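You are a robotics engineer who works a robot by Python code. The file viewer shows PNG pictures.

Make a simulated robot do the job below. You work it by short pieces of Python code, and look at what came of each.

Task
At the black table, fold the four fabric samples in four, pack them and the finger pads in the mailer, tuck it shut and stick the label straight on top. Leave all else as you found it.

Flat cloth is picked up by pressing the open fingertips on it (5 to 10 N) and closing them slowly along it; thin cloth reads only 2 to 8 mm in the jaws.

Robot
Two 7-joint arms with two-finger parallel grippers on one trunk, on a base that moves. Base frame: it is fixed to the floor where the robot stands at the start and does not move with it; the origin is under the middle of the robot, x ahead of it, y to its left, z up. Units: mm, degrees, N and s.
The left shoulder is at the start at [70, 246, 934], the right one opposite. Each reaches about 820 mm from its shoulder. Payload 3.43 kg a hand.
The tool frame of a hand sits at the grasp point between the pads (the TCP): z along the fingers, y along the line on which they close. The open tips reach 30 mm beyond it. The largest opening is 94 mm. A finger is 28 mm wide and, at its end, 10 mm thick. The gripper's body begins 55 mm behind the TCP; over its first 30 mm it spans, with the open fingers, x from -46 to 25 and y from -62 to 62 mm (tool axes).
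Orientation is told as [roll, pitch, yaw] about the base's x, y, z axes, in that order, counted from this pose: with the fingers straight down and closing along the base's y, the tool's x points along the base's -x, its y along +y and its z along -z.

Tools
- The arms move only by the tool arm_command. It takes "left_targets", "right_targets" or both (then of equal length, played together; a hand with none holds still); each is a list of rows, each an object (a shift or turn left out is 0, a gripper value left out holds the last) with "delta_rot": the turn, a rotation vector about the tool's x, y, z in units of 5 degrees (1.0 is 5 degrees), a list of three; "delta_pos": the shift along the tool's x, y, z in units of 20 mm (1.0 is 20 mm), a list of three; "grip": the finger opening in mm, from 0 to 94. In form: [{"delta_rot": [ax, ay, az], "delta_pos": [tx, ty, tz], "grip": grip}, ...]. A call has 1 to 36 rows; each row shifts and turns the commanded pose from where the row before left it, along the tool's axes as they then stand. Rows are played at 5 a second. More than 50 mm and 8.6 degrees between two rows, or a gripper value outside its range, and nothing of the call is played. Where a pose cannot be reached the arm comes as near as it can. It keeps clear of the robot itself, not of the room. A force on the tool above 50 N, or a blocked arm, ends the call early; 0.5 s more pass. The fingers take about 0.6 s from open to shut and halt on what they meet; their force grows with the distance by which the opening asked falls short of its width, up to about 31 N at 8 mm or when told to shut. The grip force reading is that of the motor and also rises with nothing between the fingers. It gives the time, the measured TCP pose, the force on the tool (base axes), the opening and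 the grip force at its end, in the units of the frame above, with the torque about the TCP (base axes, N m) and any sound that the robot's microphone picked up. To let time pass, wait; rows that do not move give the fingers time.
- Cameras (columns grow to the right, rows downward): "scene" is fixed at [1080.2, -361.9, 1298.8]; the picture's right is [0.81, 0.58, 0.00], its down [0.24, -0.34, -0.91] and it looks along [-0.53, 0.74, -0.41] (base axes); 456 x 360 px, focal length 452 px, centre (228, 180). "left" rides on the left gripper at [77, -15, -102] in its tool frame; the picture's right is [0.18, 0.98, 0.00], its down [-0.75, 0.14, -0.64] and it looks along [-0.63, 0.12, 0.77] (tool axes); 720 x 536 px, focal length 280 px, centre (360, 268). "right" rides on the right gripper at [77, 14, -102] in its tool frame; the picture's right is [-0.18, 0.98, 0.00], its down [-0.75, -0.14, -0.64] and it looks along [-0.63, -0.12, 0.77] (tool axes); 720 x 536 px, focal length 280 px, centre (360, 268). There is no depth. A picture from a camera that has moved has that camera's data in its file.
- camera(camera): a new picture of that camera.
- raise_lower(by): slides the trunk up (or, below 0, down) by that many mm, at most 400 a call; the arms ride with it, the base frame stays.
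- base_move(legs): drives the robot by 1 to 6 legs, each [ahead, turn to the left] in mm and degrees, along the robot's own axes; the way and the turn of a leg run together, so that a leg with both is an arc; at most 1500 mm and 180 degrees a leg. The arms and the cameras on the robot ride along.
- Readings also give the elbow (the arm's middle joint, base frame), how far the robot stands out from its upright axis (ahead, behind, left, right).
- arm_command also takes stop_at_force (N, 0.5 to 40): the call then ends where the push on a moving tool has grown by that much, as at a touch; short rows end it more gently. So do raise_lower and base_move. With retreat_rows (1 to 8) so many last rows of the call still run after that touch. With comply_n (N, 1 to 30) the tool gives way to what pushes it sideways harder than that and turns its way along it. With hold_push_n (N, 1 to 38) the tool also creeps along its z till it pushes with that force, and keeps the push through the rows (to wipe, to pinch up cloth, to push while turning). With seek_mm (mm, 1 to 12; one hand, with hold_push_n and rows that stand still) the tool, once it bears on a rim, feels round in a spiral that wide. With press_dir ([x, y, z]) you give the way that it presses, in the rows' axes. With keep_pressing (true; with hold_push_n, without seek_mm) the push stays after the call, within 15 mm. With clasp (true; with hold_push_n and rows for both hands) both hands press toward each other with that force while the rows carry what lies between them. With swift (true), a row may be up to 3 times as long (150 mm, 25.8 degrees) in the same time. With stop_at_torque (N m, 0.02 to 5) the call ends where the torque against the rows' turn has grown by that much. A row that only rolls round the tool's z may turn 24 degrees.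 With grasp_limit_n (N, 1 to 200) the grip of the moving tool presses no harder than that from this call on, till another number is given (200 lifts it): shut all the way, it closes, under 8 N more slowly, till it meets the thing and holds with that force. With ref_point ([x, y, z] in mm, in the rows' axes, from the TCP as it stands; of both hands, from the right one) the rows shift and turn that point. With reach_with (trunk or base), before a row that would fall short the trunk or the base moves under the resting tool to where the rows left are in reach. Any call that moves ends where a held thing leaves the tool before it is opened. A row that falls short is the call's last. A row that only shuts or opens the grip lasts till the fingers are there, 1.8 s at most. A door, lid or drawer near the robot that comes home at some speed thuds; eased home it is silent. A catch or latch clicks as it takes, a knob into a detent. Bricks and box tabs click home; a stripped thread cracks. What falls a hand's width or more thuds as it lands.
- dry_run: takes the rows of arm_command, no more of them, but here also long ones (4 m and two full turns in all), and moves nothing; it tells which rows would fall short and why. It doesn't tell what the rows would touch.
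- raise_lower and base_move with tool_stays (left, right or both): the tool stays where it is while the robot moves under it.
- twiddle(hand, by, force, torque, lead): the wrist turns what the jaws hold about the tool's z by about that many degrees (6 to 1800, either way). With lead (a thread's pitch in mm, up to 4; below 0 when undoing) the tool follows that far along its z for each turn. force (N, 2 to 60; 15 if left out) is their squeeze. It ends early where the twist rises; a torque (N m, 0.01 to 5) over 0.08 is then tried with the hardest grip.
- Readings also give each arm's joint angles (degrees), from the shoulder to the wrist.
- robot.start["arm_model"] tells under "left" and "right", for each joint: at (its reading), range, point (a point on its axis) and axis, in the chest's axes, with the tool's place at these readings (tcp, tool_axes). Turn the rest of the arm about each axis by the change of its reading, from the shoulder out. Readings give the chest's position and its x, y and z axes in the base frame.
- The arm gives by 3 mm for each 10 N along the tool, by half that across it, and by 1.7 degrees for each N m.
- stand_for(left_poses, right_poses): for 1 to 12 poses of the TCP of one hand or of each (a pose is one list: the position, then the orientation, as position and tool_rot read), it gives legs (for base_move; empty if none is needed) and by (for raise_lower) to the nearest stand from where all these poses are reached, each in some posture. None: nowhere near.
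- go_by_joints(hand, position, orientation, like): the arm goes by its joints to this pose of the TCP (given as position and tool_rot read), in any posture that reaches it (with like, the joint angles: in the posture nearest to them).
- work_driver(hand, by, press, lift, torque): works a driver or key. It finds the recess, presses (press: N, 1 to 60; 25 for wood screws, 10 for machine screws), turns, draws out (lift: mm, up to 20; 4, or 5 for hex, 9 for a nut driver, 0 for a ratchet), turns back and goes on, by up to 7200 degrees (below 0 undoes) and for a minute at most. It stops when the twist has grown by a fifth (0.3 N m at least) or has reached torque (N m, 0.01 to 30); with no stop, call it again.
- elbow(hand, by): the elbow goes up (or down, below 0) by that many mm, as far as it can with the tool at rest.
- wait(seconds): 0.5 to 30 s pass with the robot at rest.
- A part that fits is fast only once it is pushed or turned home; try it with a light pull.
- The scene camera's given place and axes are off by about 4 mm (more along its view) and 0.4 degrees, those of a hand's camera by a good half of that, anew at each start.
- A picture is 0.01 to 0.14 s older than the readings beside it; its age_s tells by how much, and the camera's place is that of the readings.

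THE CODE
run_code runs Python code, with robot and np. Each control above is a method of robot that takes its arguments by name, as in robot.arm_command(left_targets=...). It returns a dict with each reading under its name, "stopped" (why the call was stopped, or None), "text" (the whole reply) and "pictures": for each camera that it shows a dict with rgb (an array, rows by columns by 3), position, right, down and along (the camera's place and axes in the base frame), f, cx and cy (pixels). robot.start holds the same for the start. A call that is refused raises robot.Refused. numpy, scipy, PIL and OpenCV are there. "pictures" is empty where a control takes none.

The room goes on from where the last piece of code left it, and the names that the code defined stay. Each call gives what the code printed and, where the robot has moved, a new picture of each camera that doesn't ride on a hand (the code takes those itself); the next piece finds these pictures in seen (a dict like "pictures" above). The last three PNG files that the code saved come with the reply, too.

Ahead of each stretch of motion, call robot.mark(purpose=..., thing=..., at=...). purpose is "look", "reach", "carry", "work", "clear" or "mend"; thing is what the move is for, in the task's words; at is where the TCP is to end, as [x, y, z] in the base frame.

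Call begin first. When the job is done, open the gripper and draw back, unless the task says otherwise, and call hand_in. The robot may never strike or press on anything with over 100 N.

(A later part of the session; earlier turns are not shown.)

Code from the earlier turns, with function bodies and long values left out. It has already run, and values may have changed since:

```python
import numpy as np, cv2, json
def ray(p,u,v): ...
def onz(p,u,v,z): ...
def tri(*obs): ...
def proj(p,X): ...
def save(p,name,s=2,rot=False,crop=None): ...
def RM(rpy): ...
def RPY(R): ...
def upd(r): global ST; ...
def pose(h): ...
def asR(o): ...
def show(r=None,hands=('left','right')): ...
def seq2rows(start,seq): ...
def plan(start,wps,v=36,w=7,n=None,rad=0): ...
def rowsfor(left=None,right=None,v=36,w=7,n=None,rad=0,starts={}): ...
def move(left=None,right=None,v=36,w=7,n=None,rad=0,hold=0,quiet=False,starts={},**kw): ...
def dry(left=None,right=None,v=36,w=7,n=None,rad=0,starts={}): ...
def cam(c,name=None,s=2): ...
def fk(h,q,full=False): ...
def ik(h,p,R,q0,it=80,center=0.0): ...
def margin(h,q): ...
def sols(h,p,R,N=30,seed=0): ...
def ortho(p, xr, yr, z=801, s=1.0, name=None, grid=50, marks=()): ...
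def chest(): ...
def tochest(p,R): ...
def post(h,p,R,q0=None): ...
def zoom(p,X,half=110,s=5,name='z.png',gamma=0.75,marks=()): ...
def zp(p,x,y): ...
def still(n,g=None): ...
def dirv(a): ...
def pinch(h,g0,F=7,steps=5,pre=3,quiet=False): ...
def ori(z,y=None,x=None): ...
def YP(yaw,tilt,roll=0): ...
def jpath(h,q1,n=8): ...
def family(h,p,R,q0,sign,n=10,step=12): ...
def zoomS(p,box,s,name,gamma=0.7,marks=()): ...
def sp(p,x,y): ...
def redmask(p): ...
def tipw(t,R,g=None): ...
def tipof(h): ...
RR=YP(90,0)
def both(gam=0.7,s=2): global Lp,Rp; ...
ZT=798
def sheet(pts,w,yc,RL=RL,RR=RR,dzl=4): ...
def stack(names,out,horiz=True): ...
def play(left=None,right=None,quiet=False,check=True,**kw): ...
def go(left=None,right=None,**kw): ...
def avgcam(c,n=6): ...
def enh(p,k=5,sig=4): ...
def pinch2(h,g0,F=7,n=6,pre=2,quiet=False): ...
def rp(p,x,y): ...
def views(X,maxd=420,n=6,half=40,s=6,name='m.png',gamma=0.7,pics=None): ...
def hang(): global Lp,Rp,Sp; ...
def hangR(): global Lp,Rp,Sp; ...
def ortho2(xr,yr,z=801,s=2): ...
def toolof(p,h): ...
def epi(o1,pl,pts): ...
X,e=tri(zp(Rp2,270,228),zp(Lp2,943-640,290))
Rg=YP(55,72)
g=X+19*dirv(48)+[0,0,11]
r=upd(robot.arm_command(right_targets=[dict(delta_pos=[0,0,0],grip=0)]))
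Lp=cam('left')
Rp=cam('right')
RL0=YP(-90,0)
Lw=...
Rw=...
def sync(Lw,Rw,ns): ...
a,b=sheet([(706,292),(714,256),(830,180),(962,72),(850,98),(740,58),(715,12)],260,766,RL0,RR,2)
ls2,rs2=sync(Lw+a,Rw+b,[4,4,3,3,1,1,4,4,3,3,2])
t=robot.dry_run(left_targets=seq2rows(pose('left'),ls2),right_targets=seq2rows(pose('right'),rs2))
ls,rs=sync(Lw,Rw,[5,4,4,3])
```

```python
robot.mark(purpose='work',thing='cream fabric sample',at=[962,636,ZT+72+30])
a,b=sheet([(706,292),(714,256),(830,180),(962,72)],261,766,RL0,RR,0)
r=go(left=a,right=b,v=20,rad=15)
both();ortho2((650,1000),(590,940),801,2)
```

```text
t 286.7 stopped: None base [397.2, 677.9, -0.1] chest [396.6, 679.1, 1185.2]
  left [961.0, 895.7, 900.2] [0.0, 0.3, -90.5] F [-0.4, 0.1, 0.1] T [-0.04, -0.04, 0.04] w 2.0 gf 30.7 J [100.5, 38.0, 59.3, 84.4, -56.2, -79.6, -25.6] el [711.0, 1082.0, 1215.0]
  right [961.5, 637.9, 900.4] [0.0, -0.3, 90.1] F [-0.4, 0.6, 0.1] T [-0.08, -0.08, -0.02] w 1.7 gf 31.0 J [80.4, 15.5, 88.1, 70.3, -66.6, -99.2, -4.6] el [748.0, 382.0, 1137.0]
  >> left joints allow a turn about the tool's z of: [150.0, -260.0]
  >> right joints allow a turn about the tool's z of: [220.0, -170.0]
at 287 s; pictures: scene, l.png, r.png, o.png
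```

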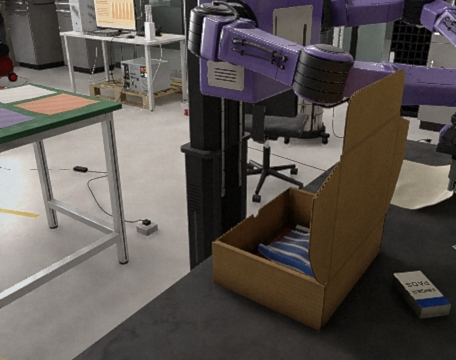

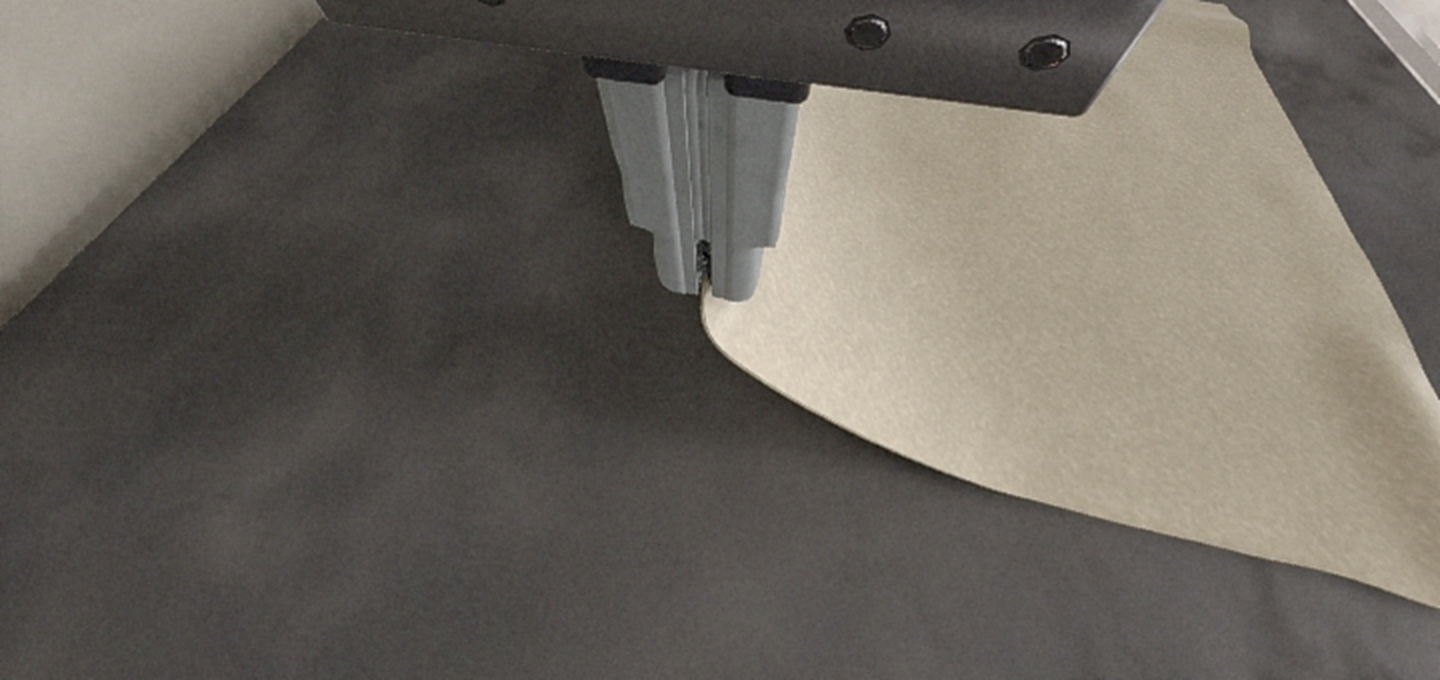

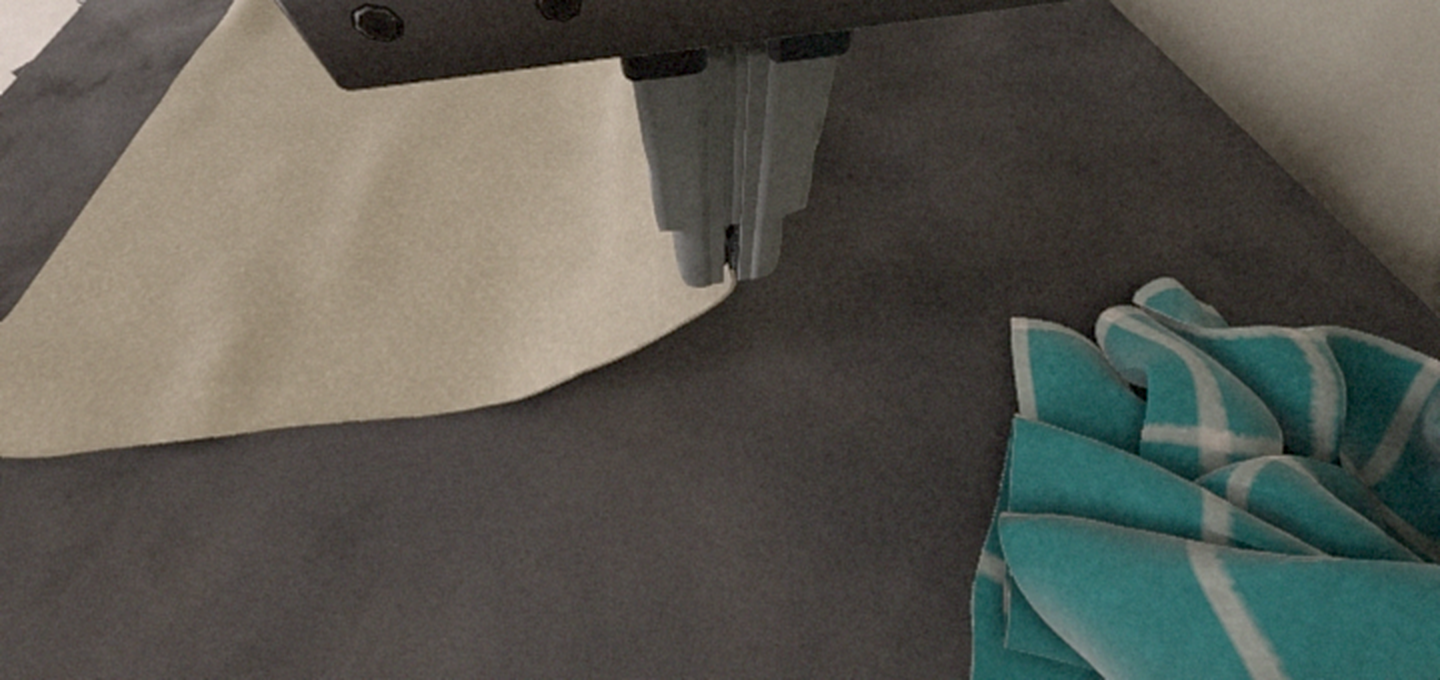

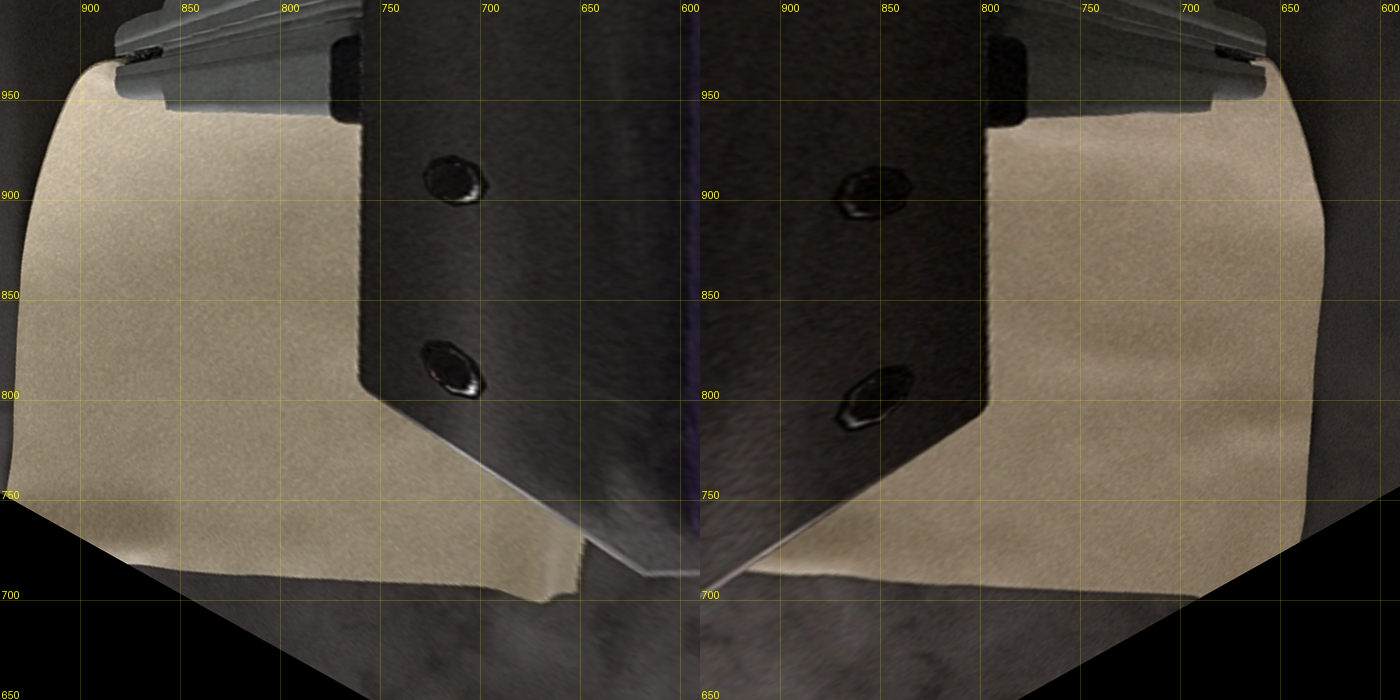

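```python
def sheet2(pts,w,c0,ang,RL,RR):
    a=dirv(ang);b=dirv(ang+90);c0=np.array([c0[0],c0[1],ZT])
    return [tipw(c0+a*s+b*w/2+[0,0,h],RL) for s,h in pts],[tipw(c0+a*s-b*w/2+[0,0,h],RR) for s,h in pts]
RL1=YP(-93.5,0);RR1=YP(86.5,0)
robot.mark(purpose='work',thing='cream fabric sample',at=[752,659,ZT+58+30])
a,b=sheet2([(195,92),(135,98),(80,82),(50,58)],262,(712,792.5),-3.7,RL1,RR1)
r=go(left=a,right=b,v=18,rad=15)
both();ortho2((660,900),(600,980),801,2)
```

```text
t 289.9 stopped: None base [397.3, 677.9, -0.1] chest [396.7, 679.3, 1185.4]
  left [770.9, 919.6, 885.9] [0.2, 0.0, -93.3] F [0.2, -0.3, 0.2] T [0.04, 0.01, 0.06] w 2.0 gf 31.0 J [108.3, 66.1, 49.5, 129.7, -77.5, -79.2, -7.5] el [606.0, 1180.0, 1210.0]
  right [753.2, 658.1, 885.8] [0.0, 0.1, 86.8] F [0.2, -0.4, 0.1] T [0.07, 0.01, 0.0] w 1.7 gf 30.7 J [82.1, 26.1, 78.3, 116.2, -74.2, -95.6, 33.8] el [734.0, 330.0, 1142.0]
  >> left joints allow a turn about the tool's z of: [160.0, -180.0]
  >> right joints allow a turn about the tool's z of: [140.0, -210.0]
at 290 s; pictures: scene, l.png, r.png, o.png
```

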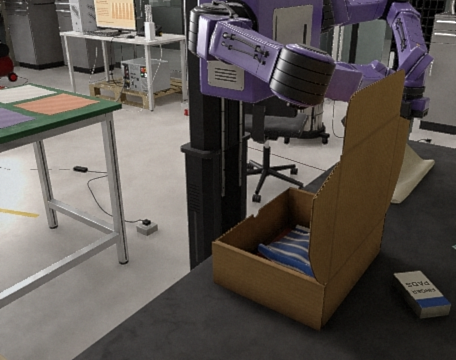

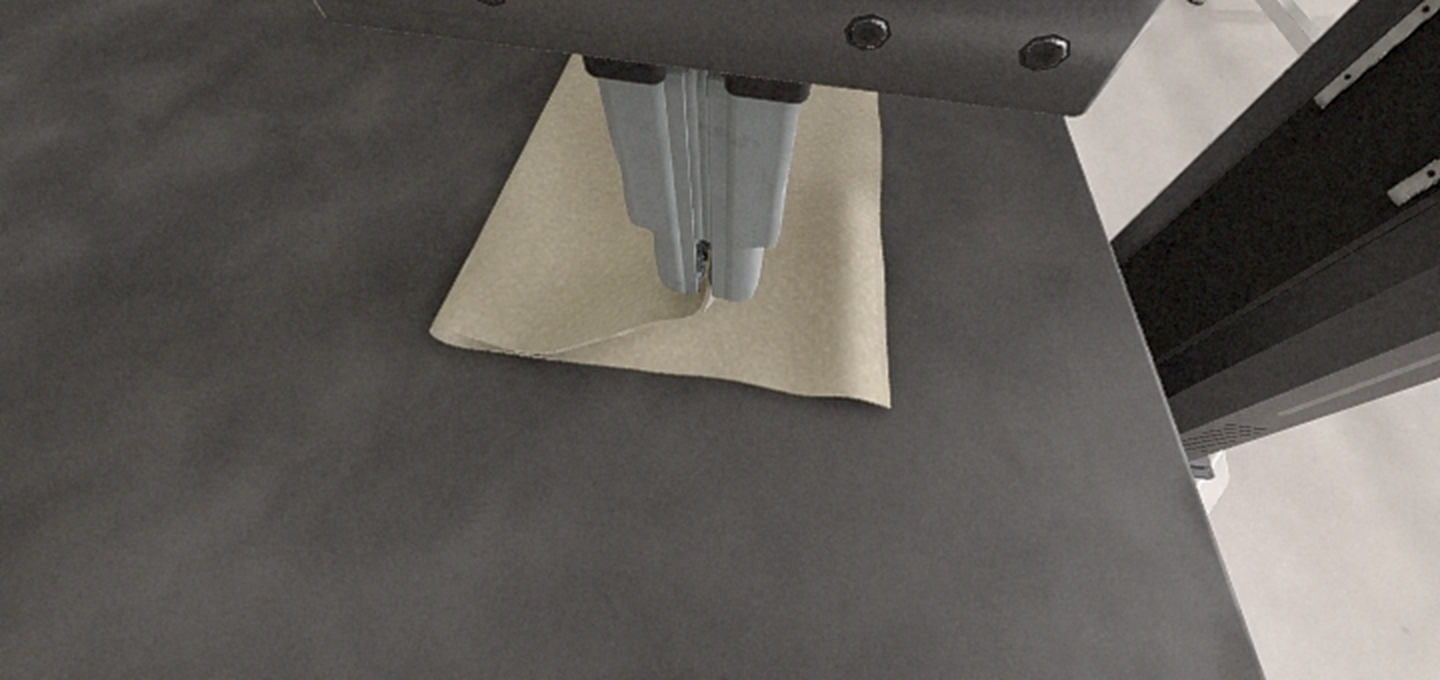

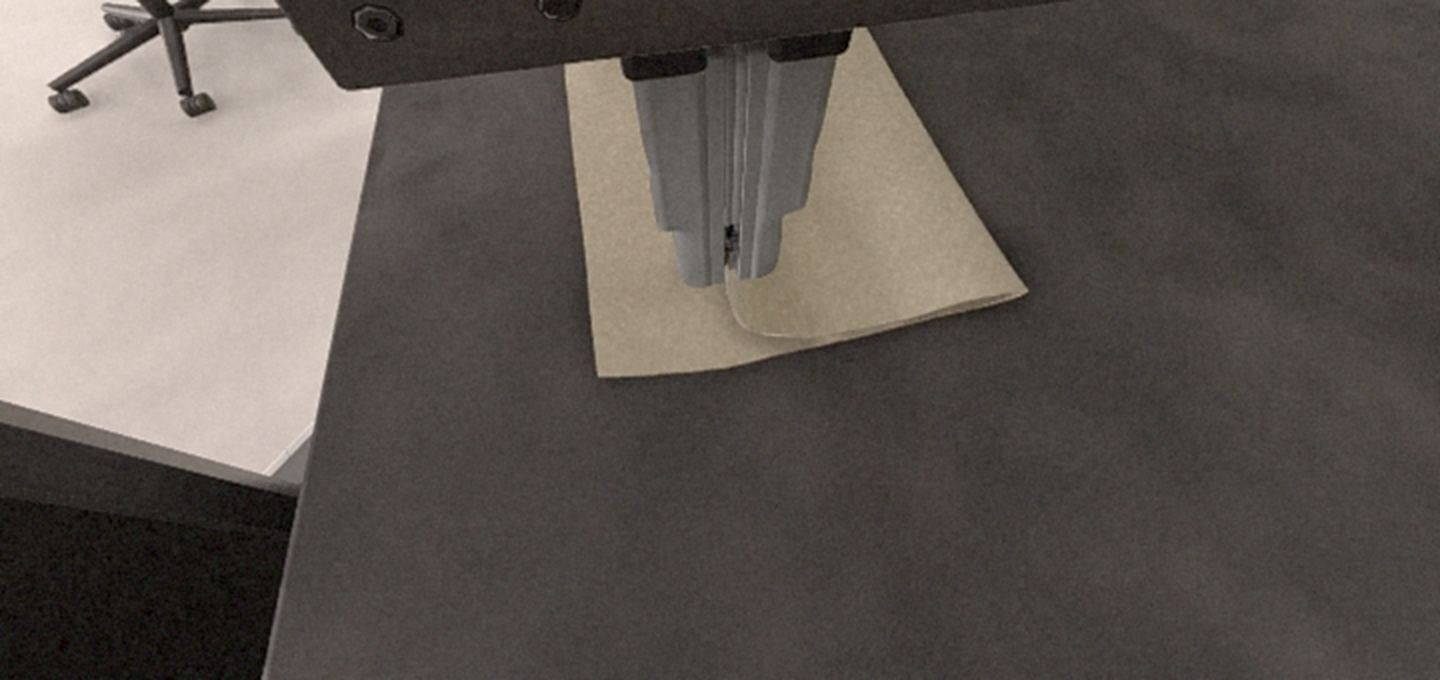

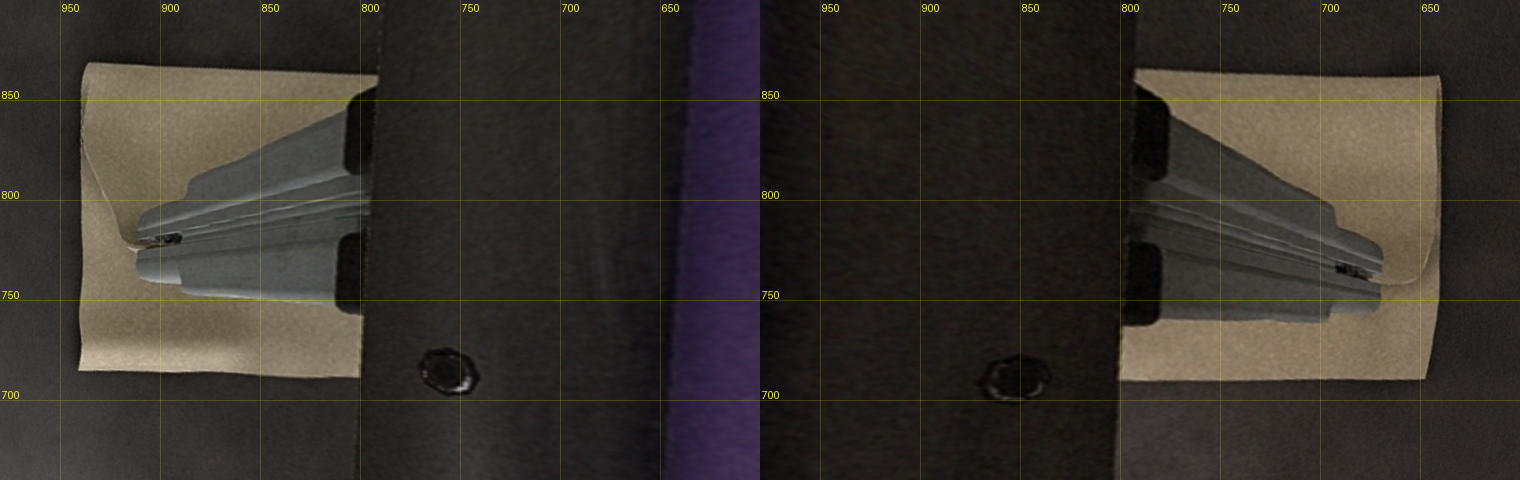

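```python
RL2=YP(-91,0);RR2=YP(89,0)
tl=np.array([738.,924.5,ZT+12]);tr=np.array([736.,661,ZT+12])
robot.mark(purpose='work',thing='cream fabric sample',at=[736,661,ZT+42])
go(left=[tipw(tl+[9,-1,20],RL2),tipw(tl,RL2)],right=[tipw(tr+[7,-1,20],RR2),tipw(tr,RR2)],v=13,rad=6,quiet=True)
robot.mark(purpose='clear',thing='cream fabric sample',at=[770,650,ZT+130])
rel=[([-1,0,0],8),([-5,0,2],18),([-11,0,8],26),([-15,0,22],26),([-14,0,45],28)]
ls=[tipw(tl+d,RL2,g) for d,g in rel];rs=[tipw(tr+d,RR2,g) for d,g in rel]
ls+=plan(ls[-1][:2],[tipw([780,975,ZT+120],YP(-80,6),40),tipw([850,1000,ZT+160],YP(-70,10),40)],n=8,rad=20)
rs+=plan(rs[-1][:2],[tipw([745,652,ZT+85],YP(58,0),32),tipw([787,650,ZT+80],YP(22,0),32)],n=8,rad=20)
play(left=ls,right=rs)
both();ortho2((660,900),(600,980),803,2)
```

```text
t 295.6 stopped: None base [397.2, 677.9, -0.1] chest [397.1, 679.1, 1184.5]
  left [848.3, 1004.8, 987.6] [-0.1, -9.6, -69.7] F [-0.2, -0.6, 0.7] T [0.09, -0.04, 0.02] w 39.8 gf 0.1 J [121.5, 78.2, 54.4, 115.4, -54.2, -89.8, -8.9] el [549.0, 1203.0, 1213.0]
  right [787.1, 650.2, 907.8] [0.0, 0.1, 22.0] F [-0.2, -0.1, -0.1] T [0.03, -0.06, 0.02] w 32.0 gf 0.1 J [90.2, 26.4, 75.5, 112.5, -68.2, -91.4, 91.5] el [737.0, 328.0, 1178.0]
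  >> left joints allow a turn about the tool's z of: [160.0, -280.0]
  >> right joints allow a turn about the tool's z of: [130.0, -270.0]
at 296 s; pictures: scene, l.png, r.png, o.png
```

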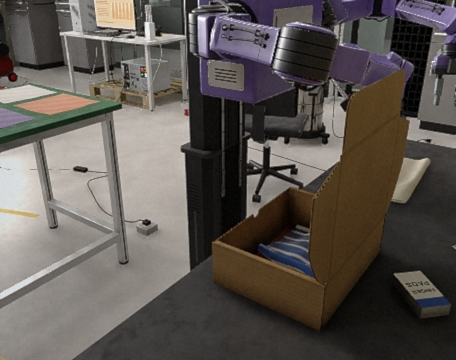

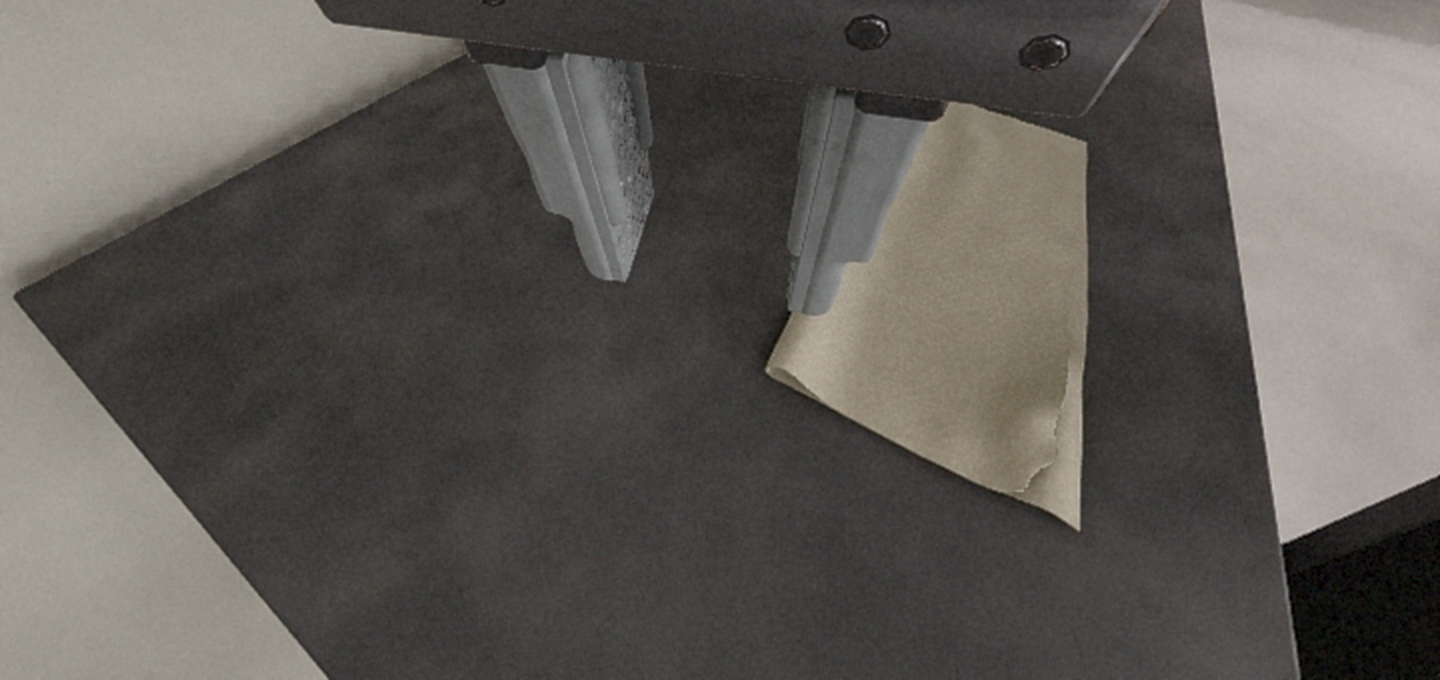

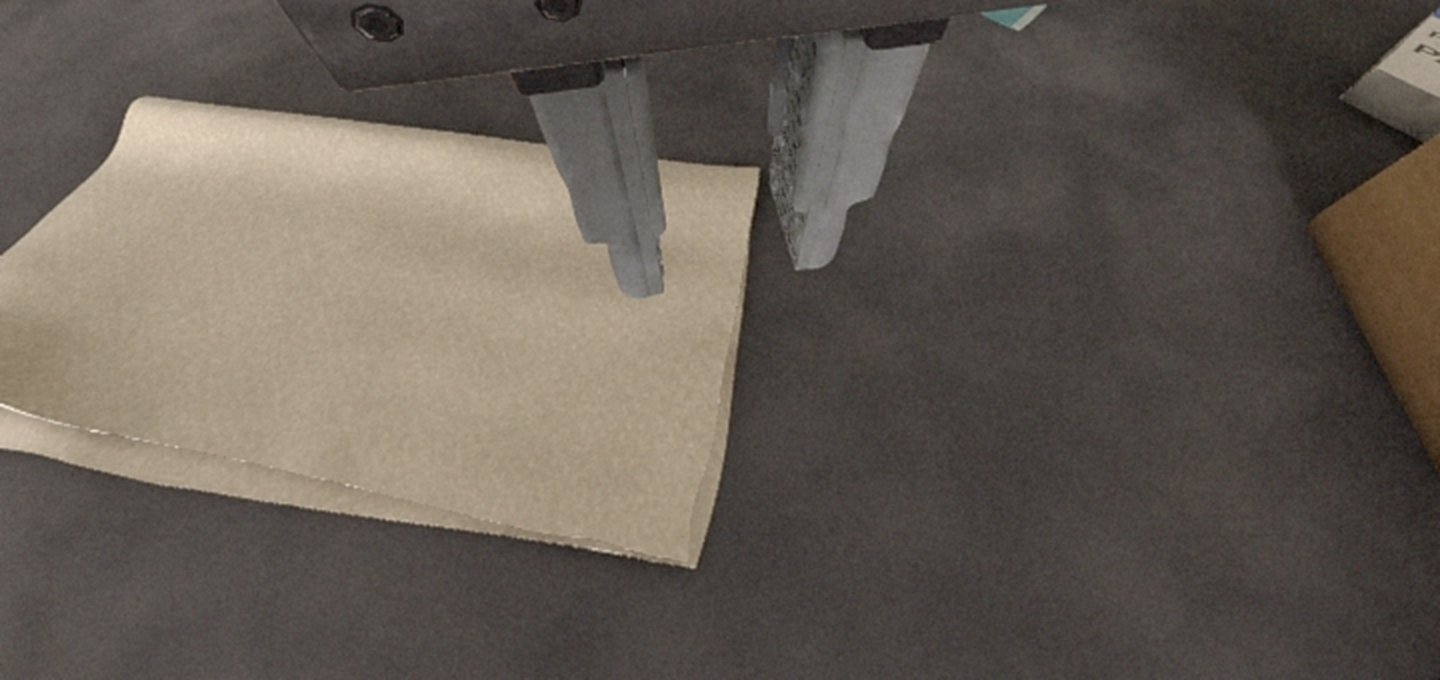

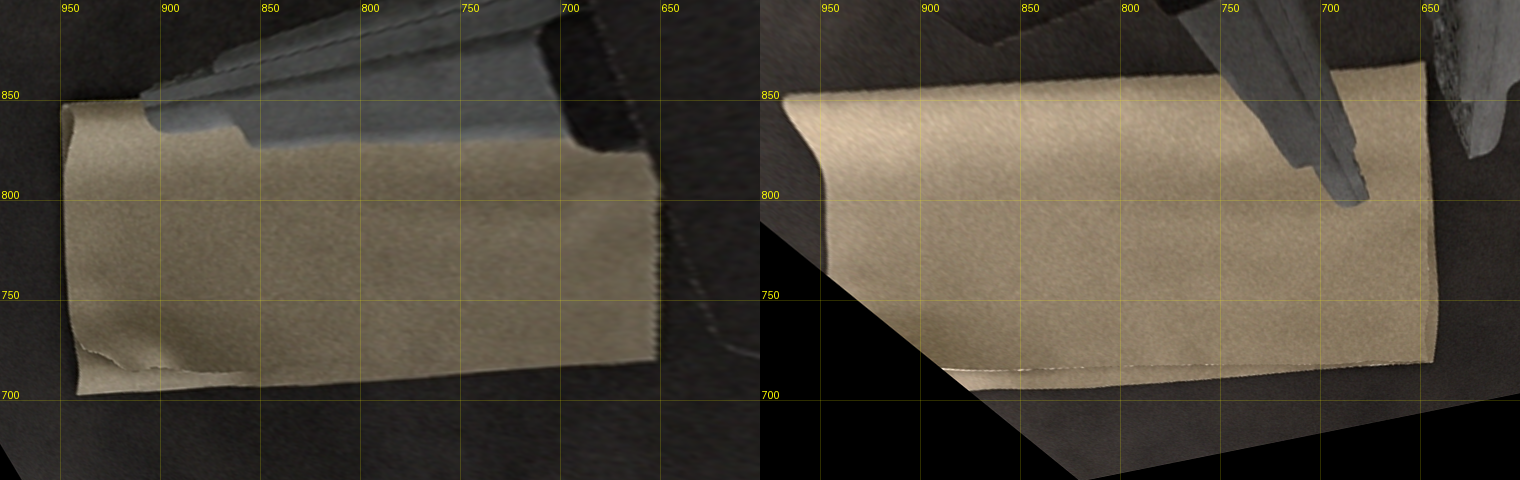

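```python
Lp=avgcam('left',4);Rp=avgcam('right',2)
zoom(Lp,[720,920,805],50,11,'l.png',0.9)
ortho(Lp,(690,780),(860,960),803,9,'o.png',grid=10)
```

```text
at 296 s; pictures: l.png, o.png
```

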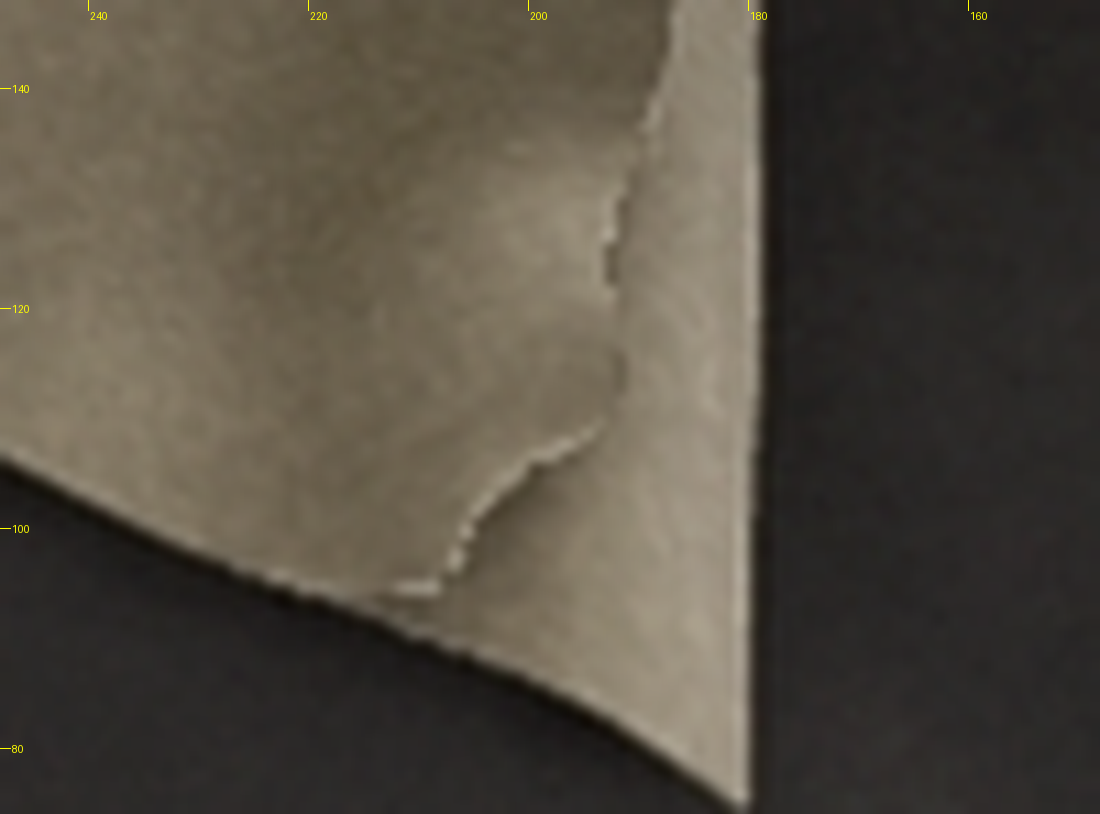

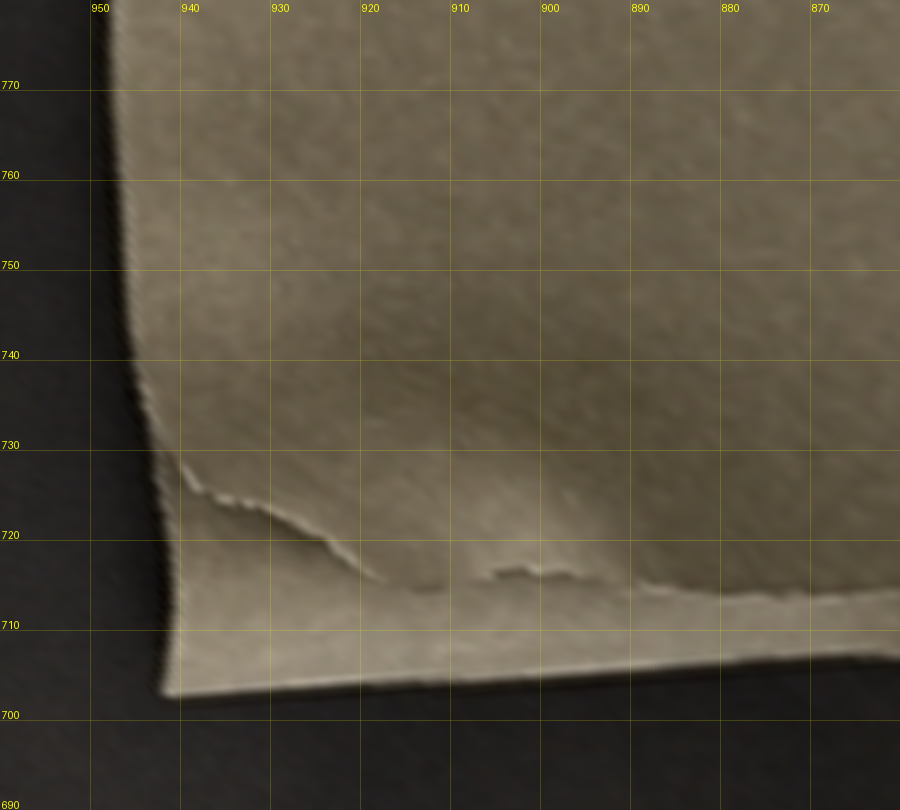

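```python
ortho(Rp,(740,850),(610,700),802,8,'o.png',grid=10)
Rs=YP(3,0,6);c=np.array([792,655,0])
robot.mark(purpose='reach',thing='cream fabric sample',at=[792,652,ZT+37])
r=go(right=[tipw(c+[0,0,ZT+30],Rs,32),tipw(c+[0,0,ZT+8],Rs,32)],v=18,w=6,rad=10)
Rp=cam('right');zoom(Rp,tipof('right'),100,5,'r.png',0.9)
```

```text
t 297.1 stopped: None base [397.3, 677.9, -0.1] chest [397.0, 679.1, 1185.3]
  right [792.0, 651.8, 835.7] [6.0, 0.0, 3.0] F [-0.2, 0.2, 0.2] T [-0.02, -0.06, 0.02] w 32.0 gf 0.1 J [80.8, 27.9, 72.7, 108.2, -81.8, -78.5, 102.4] el [729.0, 321.0, 1133.0]
  >> right joints allow a turn about the tool's z of: [70.0, -270.0]
at 297 s; pictures: scene, o.png, r.png
```

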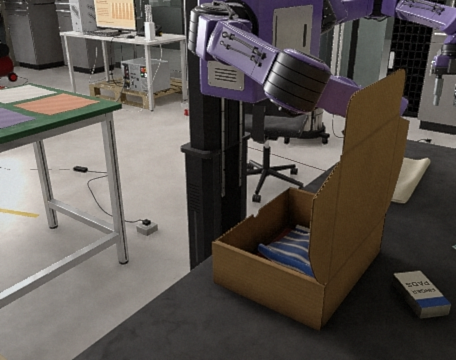

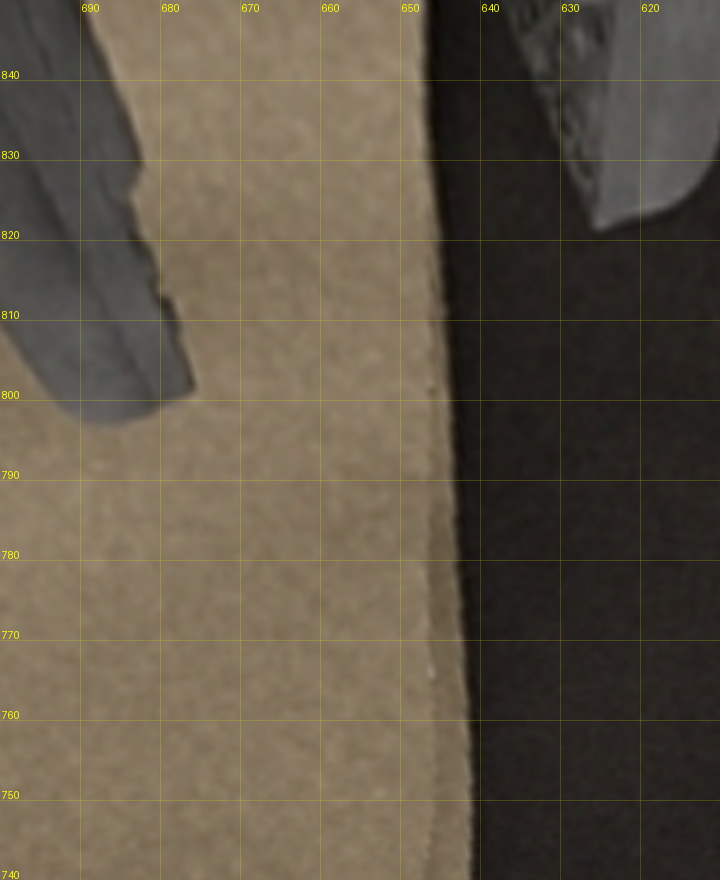

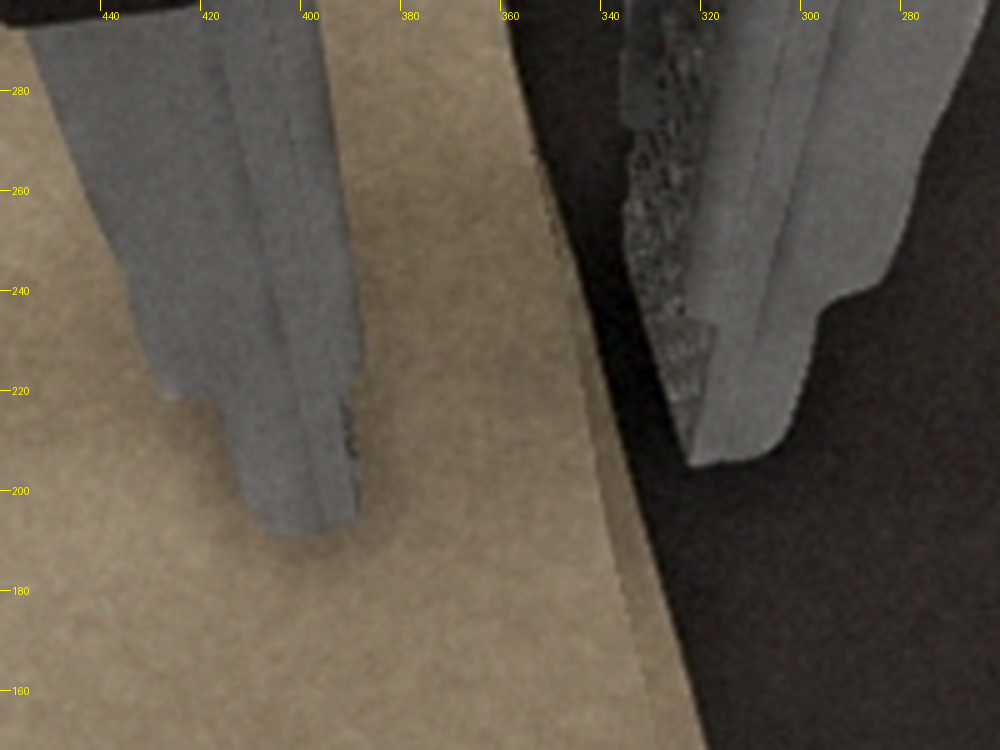

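```python
r=pinch2('right',32,F=7)
Rp=cam('right');zoom(Rp,tipof('right'),100,5,'r0.png',0.9)
```

```text
t 300.1 stopped: None base [397.2, 677.9, -0.1] chest [396.0, 678.9, 1185.3]
  right [792.1, 652.3, 835.4] [6.2, -0.3, 3.1] F [0.0, -1.8, 8.6] T [0.06, -0.08, 0.01] w 5.4 gf 20.7 J [80.9, 27.8, 72.4, 108.1, -82.2, -77.9, 102.3] el [729.0, 321.0, 1134.0]
  >> right joints allow a turn about the tool's z of: [70.0, -270.0]
at 300 s; pictures: scene, r0.png
```

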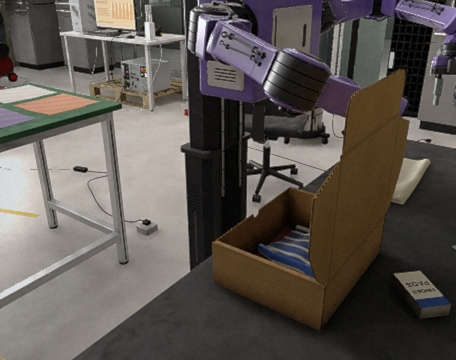

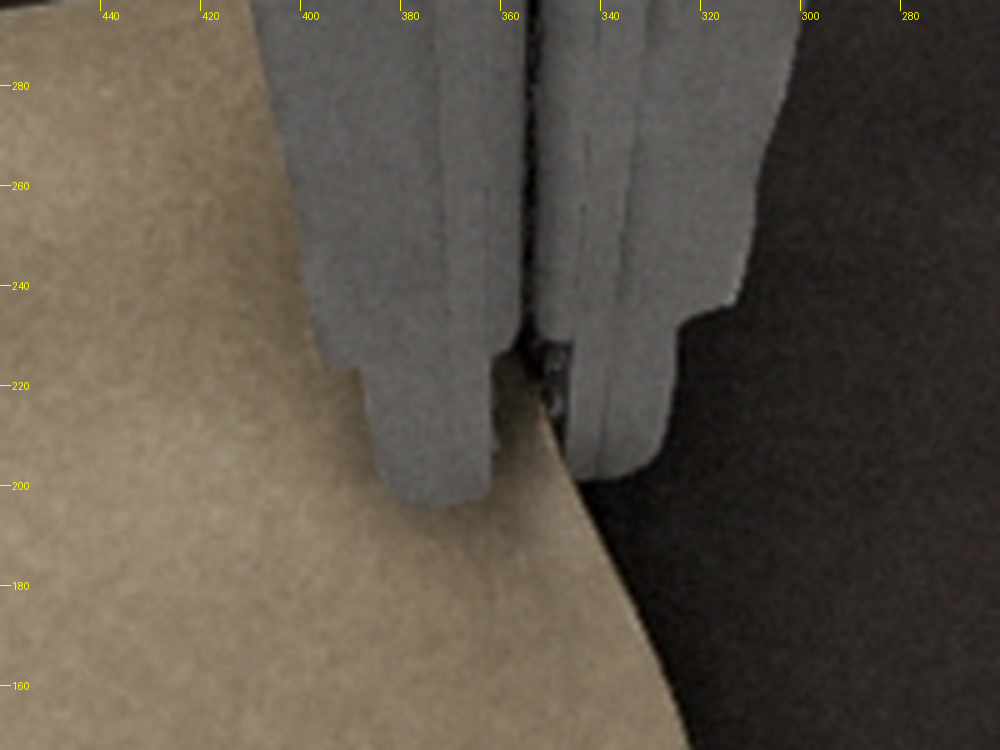

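```python
r=upd(robot.wait(seconds=0.5));show(r,['right'])
Rp=avgcam('right',3);Lp=avgcam('left',2);zoom(Rp,tipof('right'),60,8,'r0.png',0.8);both()
```

```text
t 300.6 stopped: None base [397.2, 677.9, -0.1] chest [396.0, 678.9, 1185.3]
  right [792.2, 652.4, 835.4] [6.2, -0.3, 3.1] F [-0.3, -2.1, 8.9] T [0.09, -0.09, 0.01] w 5.4 gf 20.9 J [80.9, 27.8, 72.4, 108.1, -82.2, -77.9, 102.3] el [730.0, 321.0, 1134.0]
at 301 s; pictures: scene, r0.png, l.png, r.png
```

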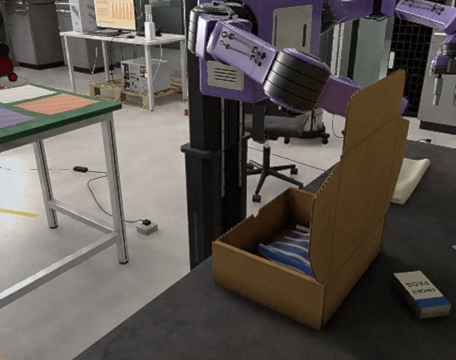

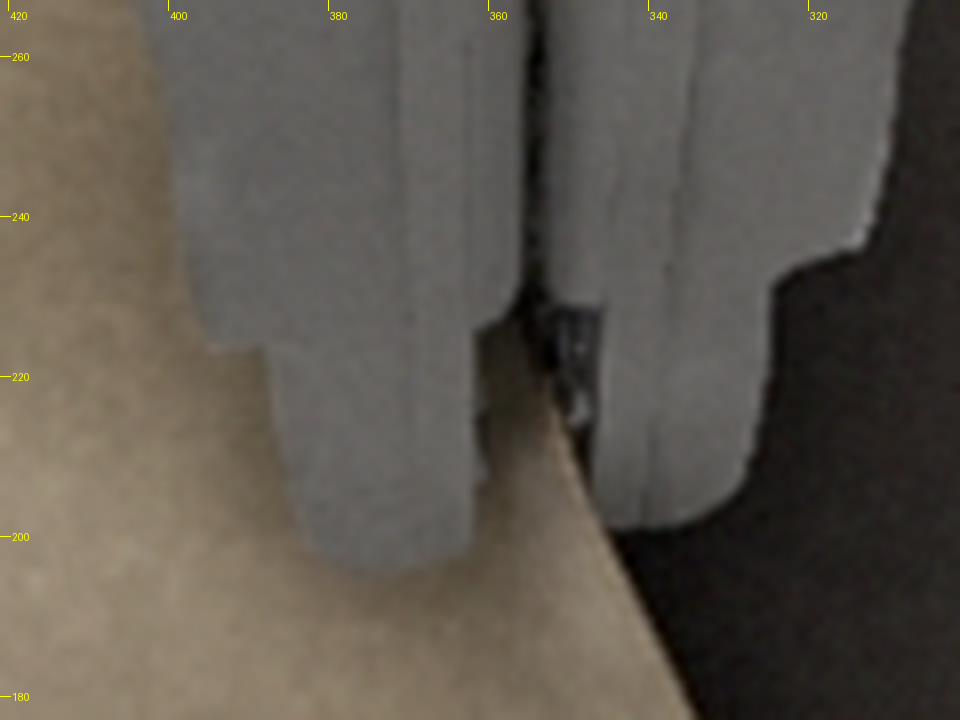

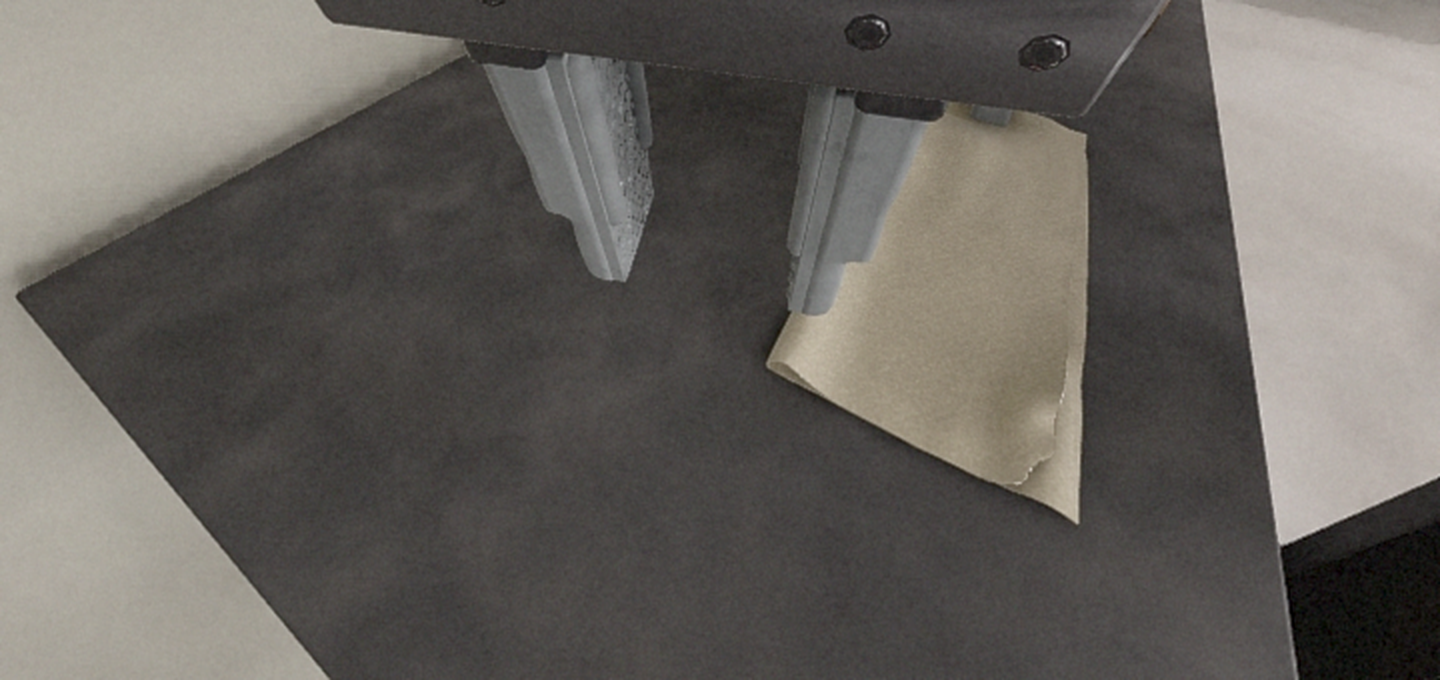

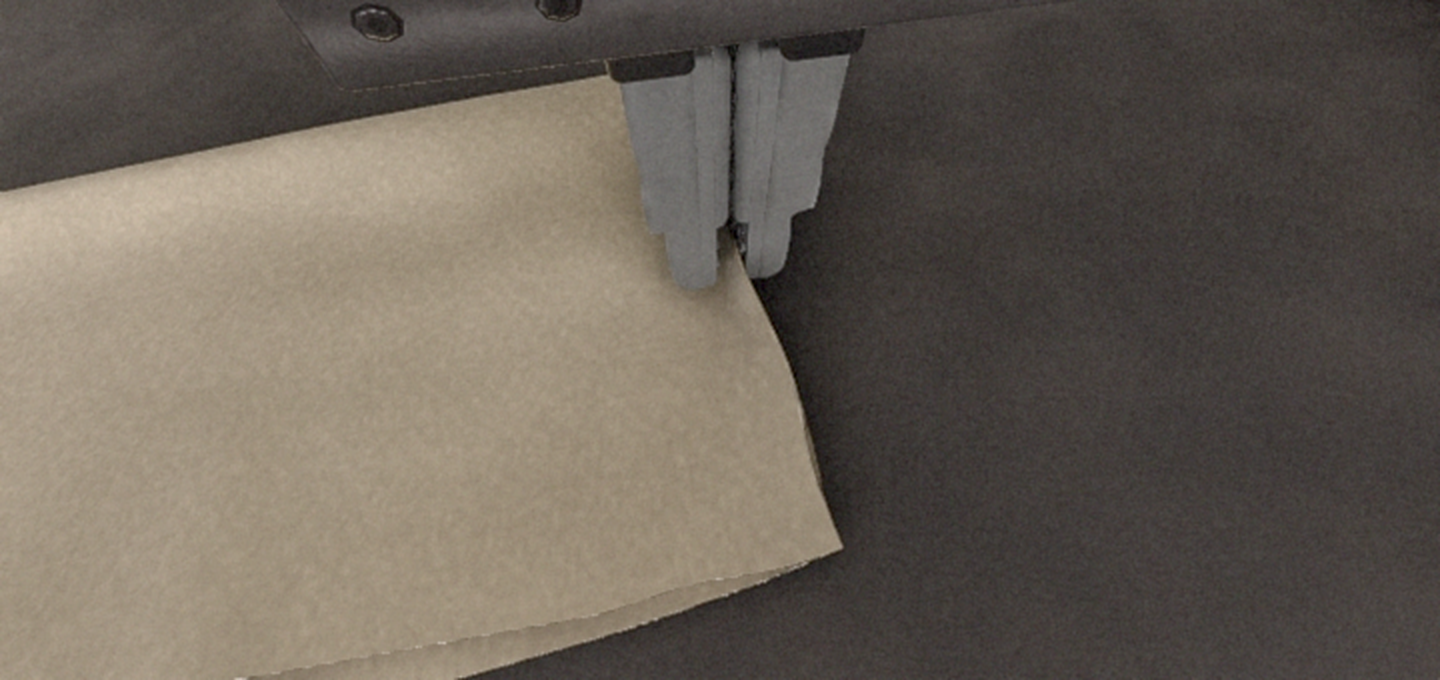

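```python
r=upd(robot.arm_command(right_targets=[dict(delta_pos=[0,0,0],grip=0)]));show(r,['right'])
robot.mark(purpose='work',thing='cream fabric sample',at=[791,662,ZT+62])
r=go(right=[tipw([792,657,ZT+14],YP(3,0,5),0),tipw([791.5,663,ZT+32],YP(3,0,2),0)],v=10)
Rp=avgcam('right',2);zoom(Rp,tipof('right'),150,4,'r0.png',0.8)
```

```text
t 300.8 stopped: None base [397.2, 677.9, -0.1] chest [396.0, 678.9, 1185.3]
  right [792.2, 652.4, 835.5] [6.2, -0.3, 3.1] F [-0.4, -1.9, 8.8] T [0.06, -0.1, 0.02] w 5.4 gf 20.6 J [80.9, 27.7, 72.4, 108.1, -82.2, -78.0, 102.3] el [730.0, 321.0, 1134.0]
  >> right joints allow a turn about the tool's z of: [70.0, -270.0]
t 302.0 stopped: None base [397.2, 677.9, -0.1] chest [396.9, 679.3, 1185.3]
  right [791.6, 661.9, 856.3] [1.8, 0.3, 3.0] F [0.0, -0.4, -0.5] T [0.06, -0.03, 0.01] w 2.7 gf 11.5 J [85.5, 23.3, 71.6, 107.1, -75.7, -83.4, 106.6] el [740.0, 342.0, 1154.0]
  >> right joints allow a turn about the tool's z of: [70.0, -280.0]
at 302 s; pictures: scene, r0.png
```

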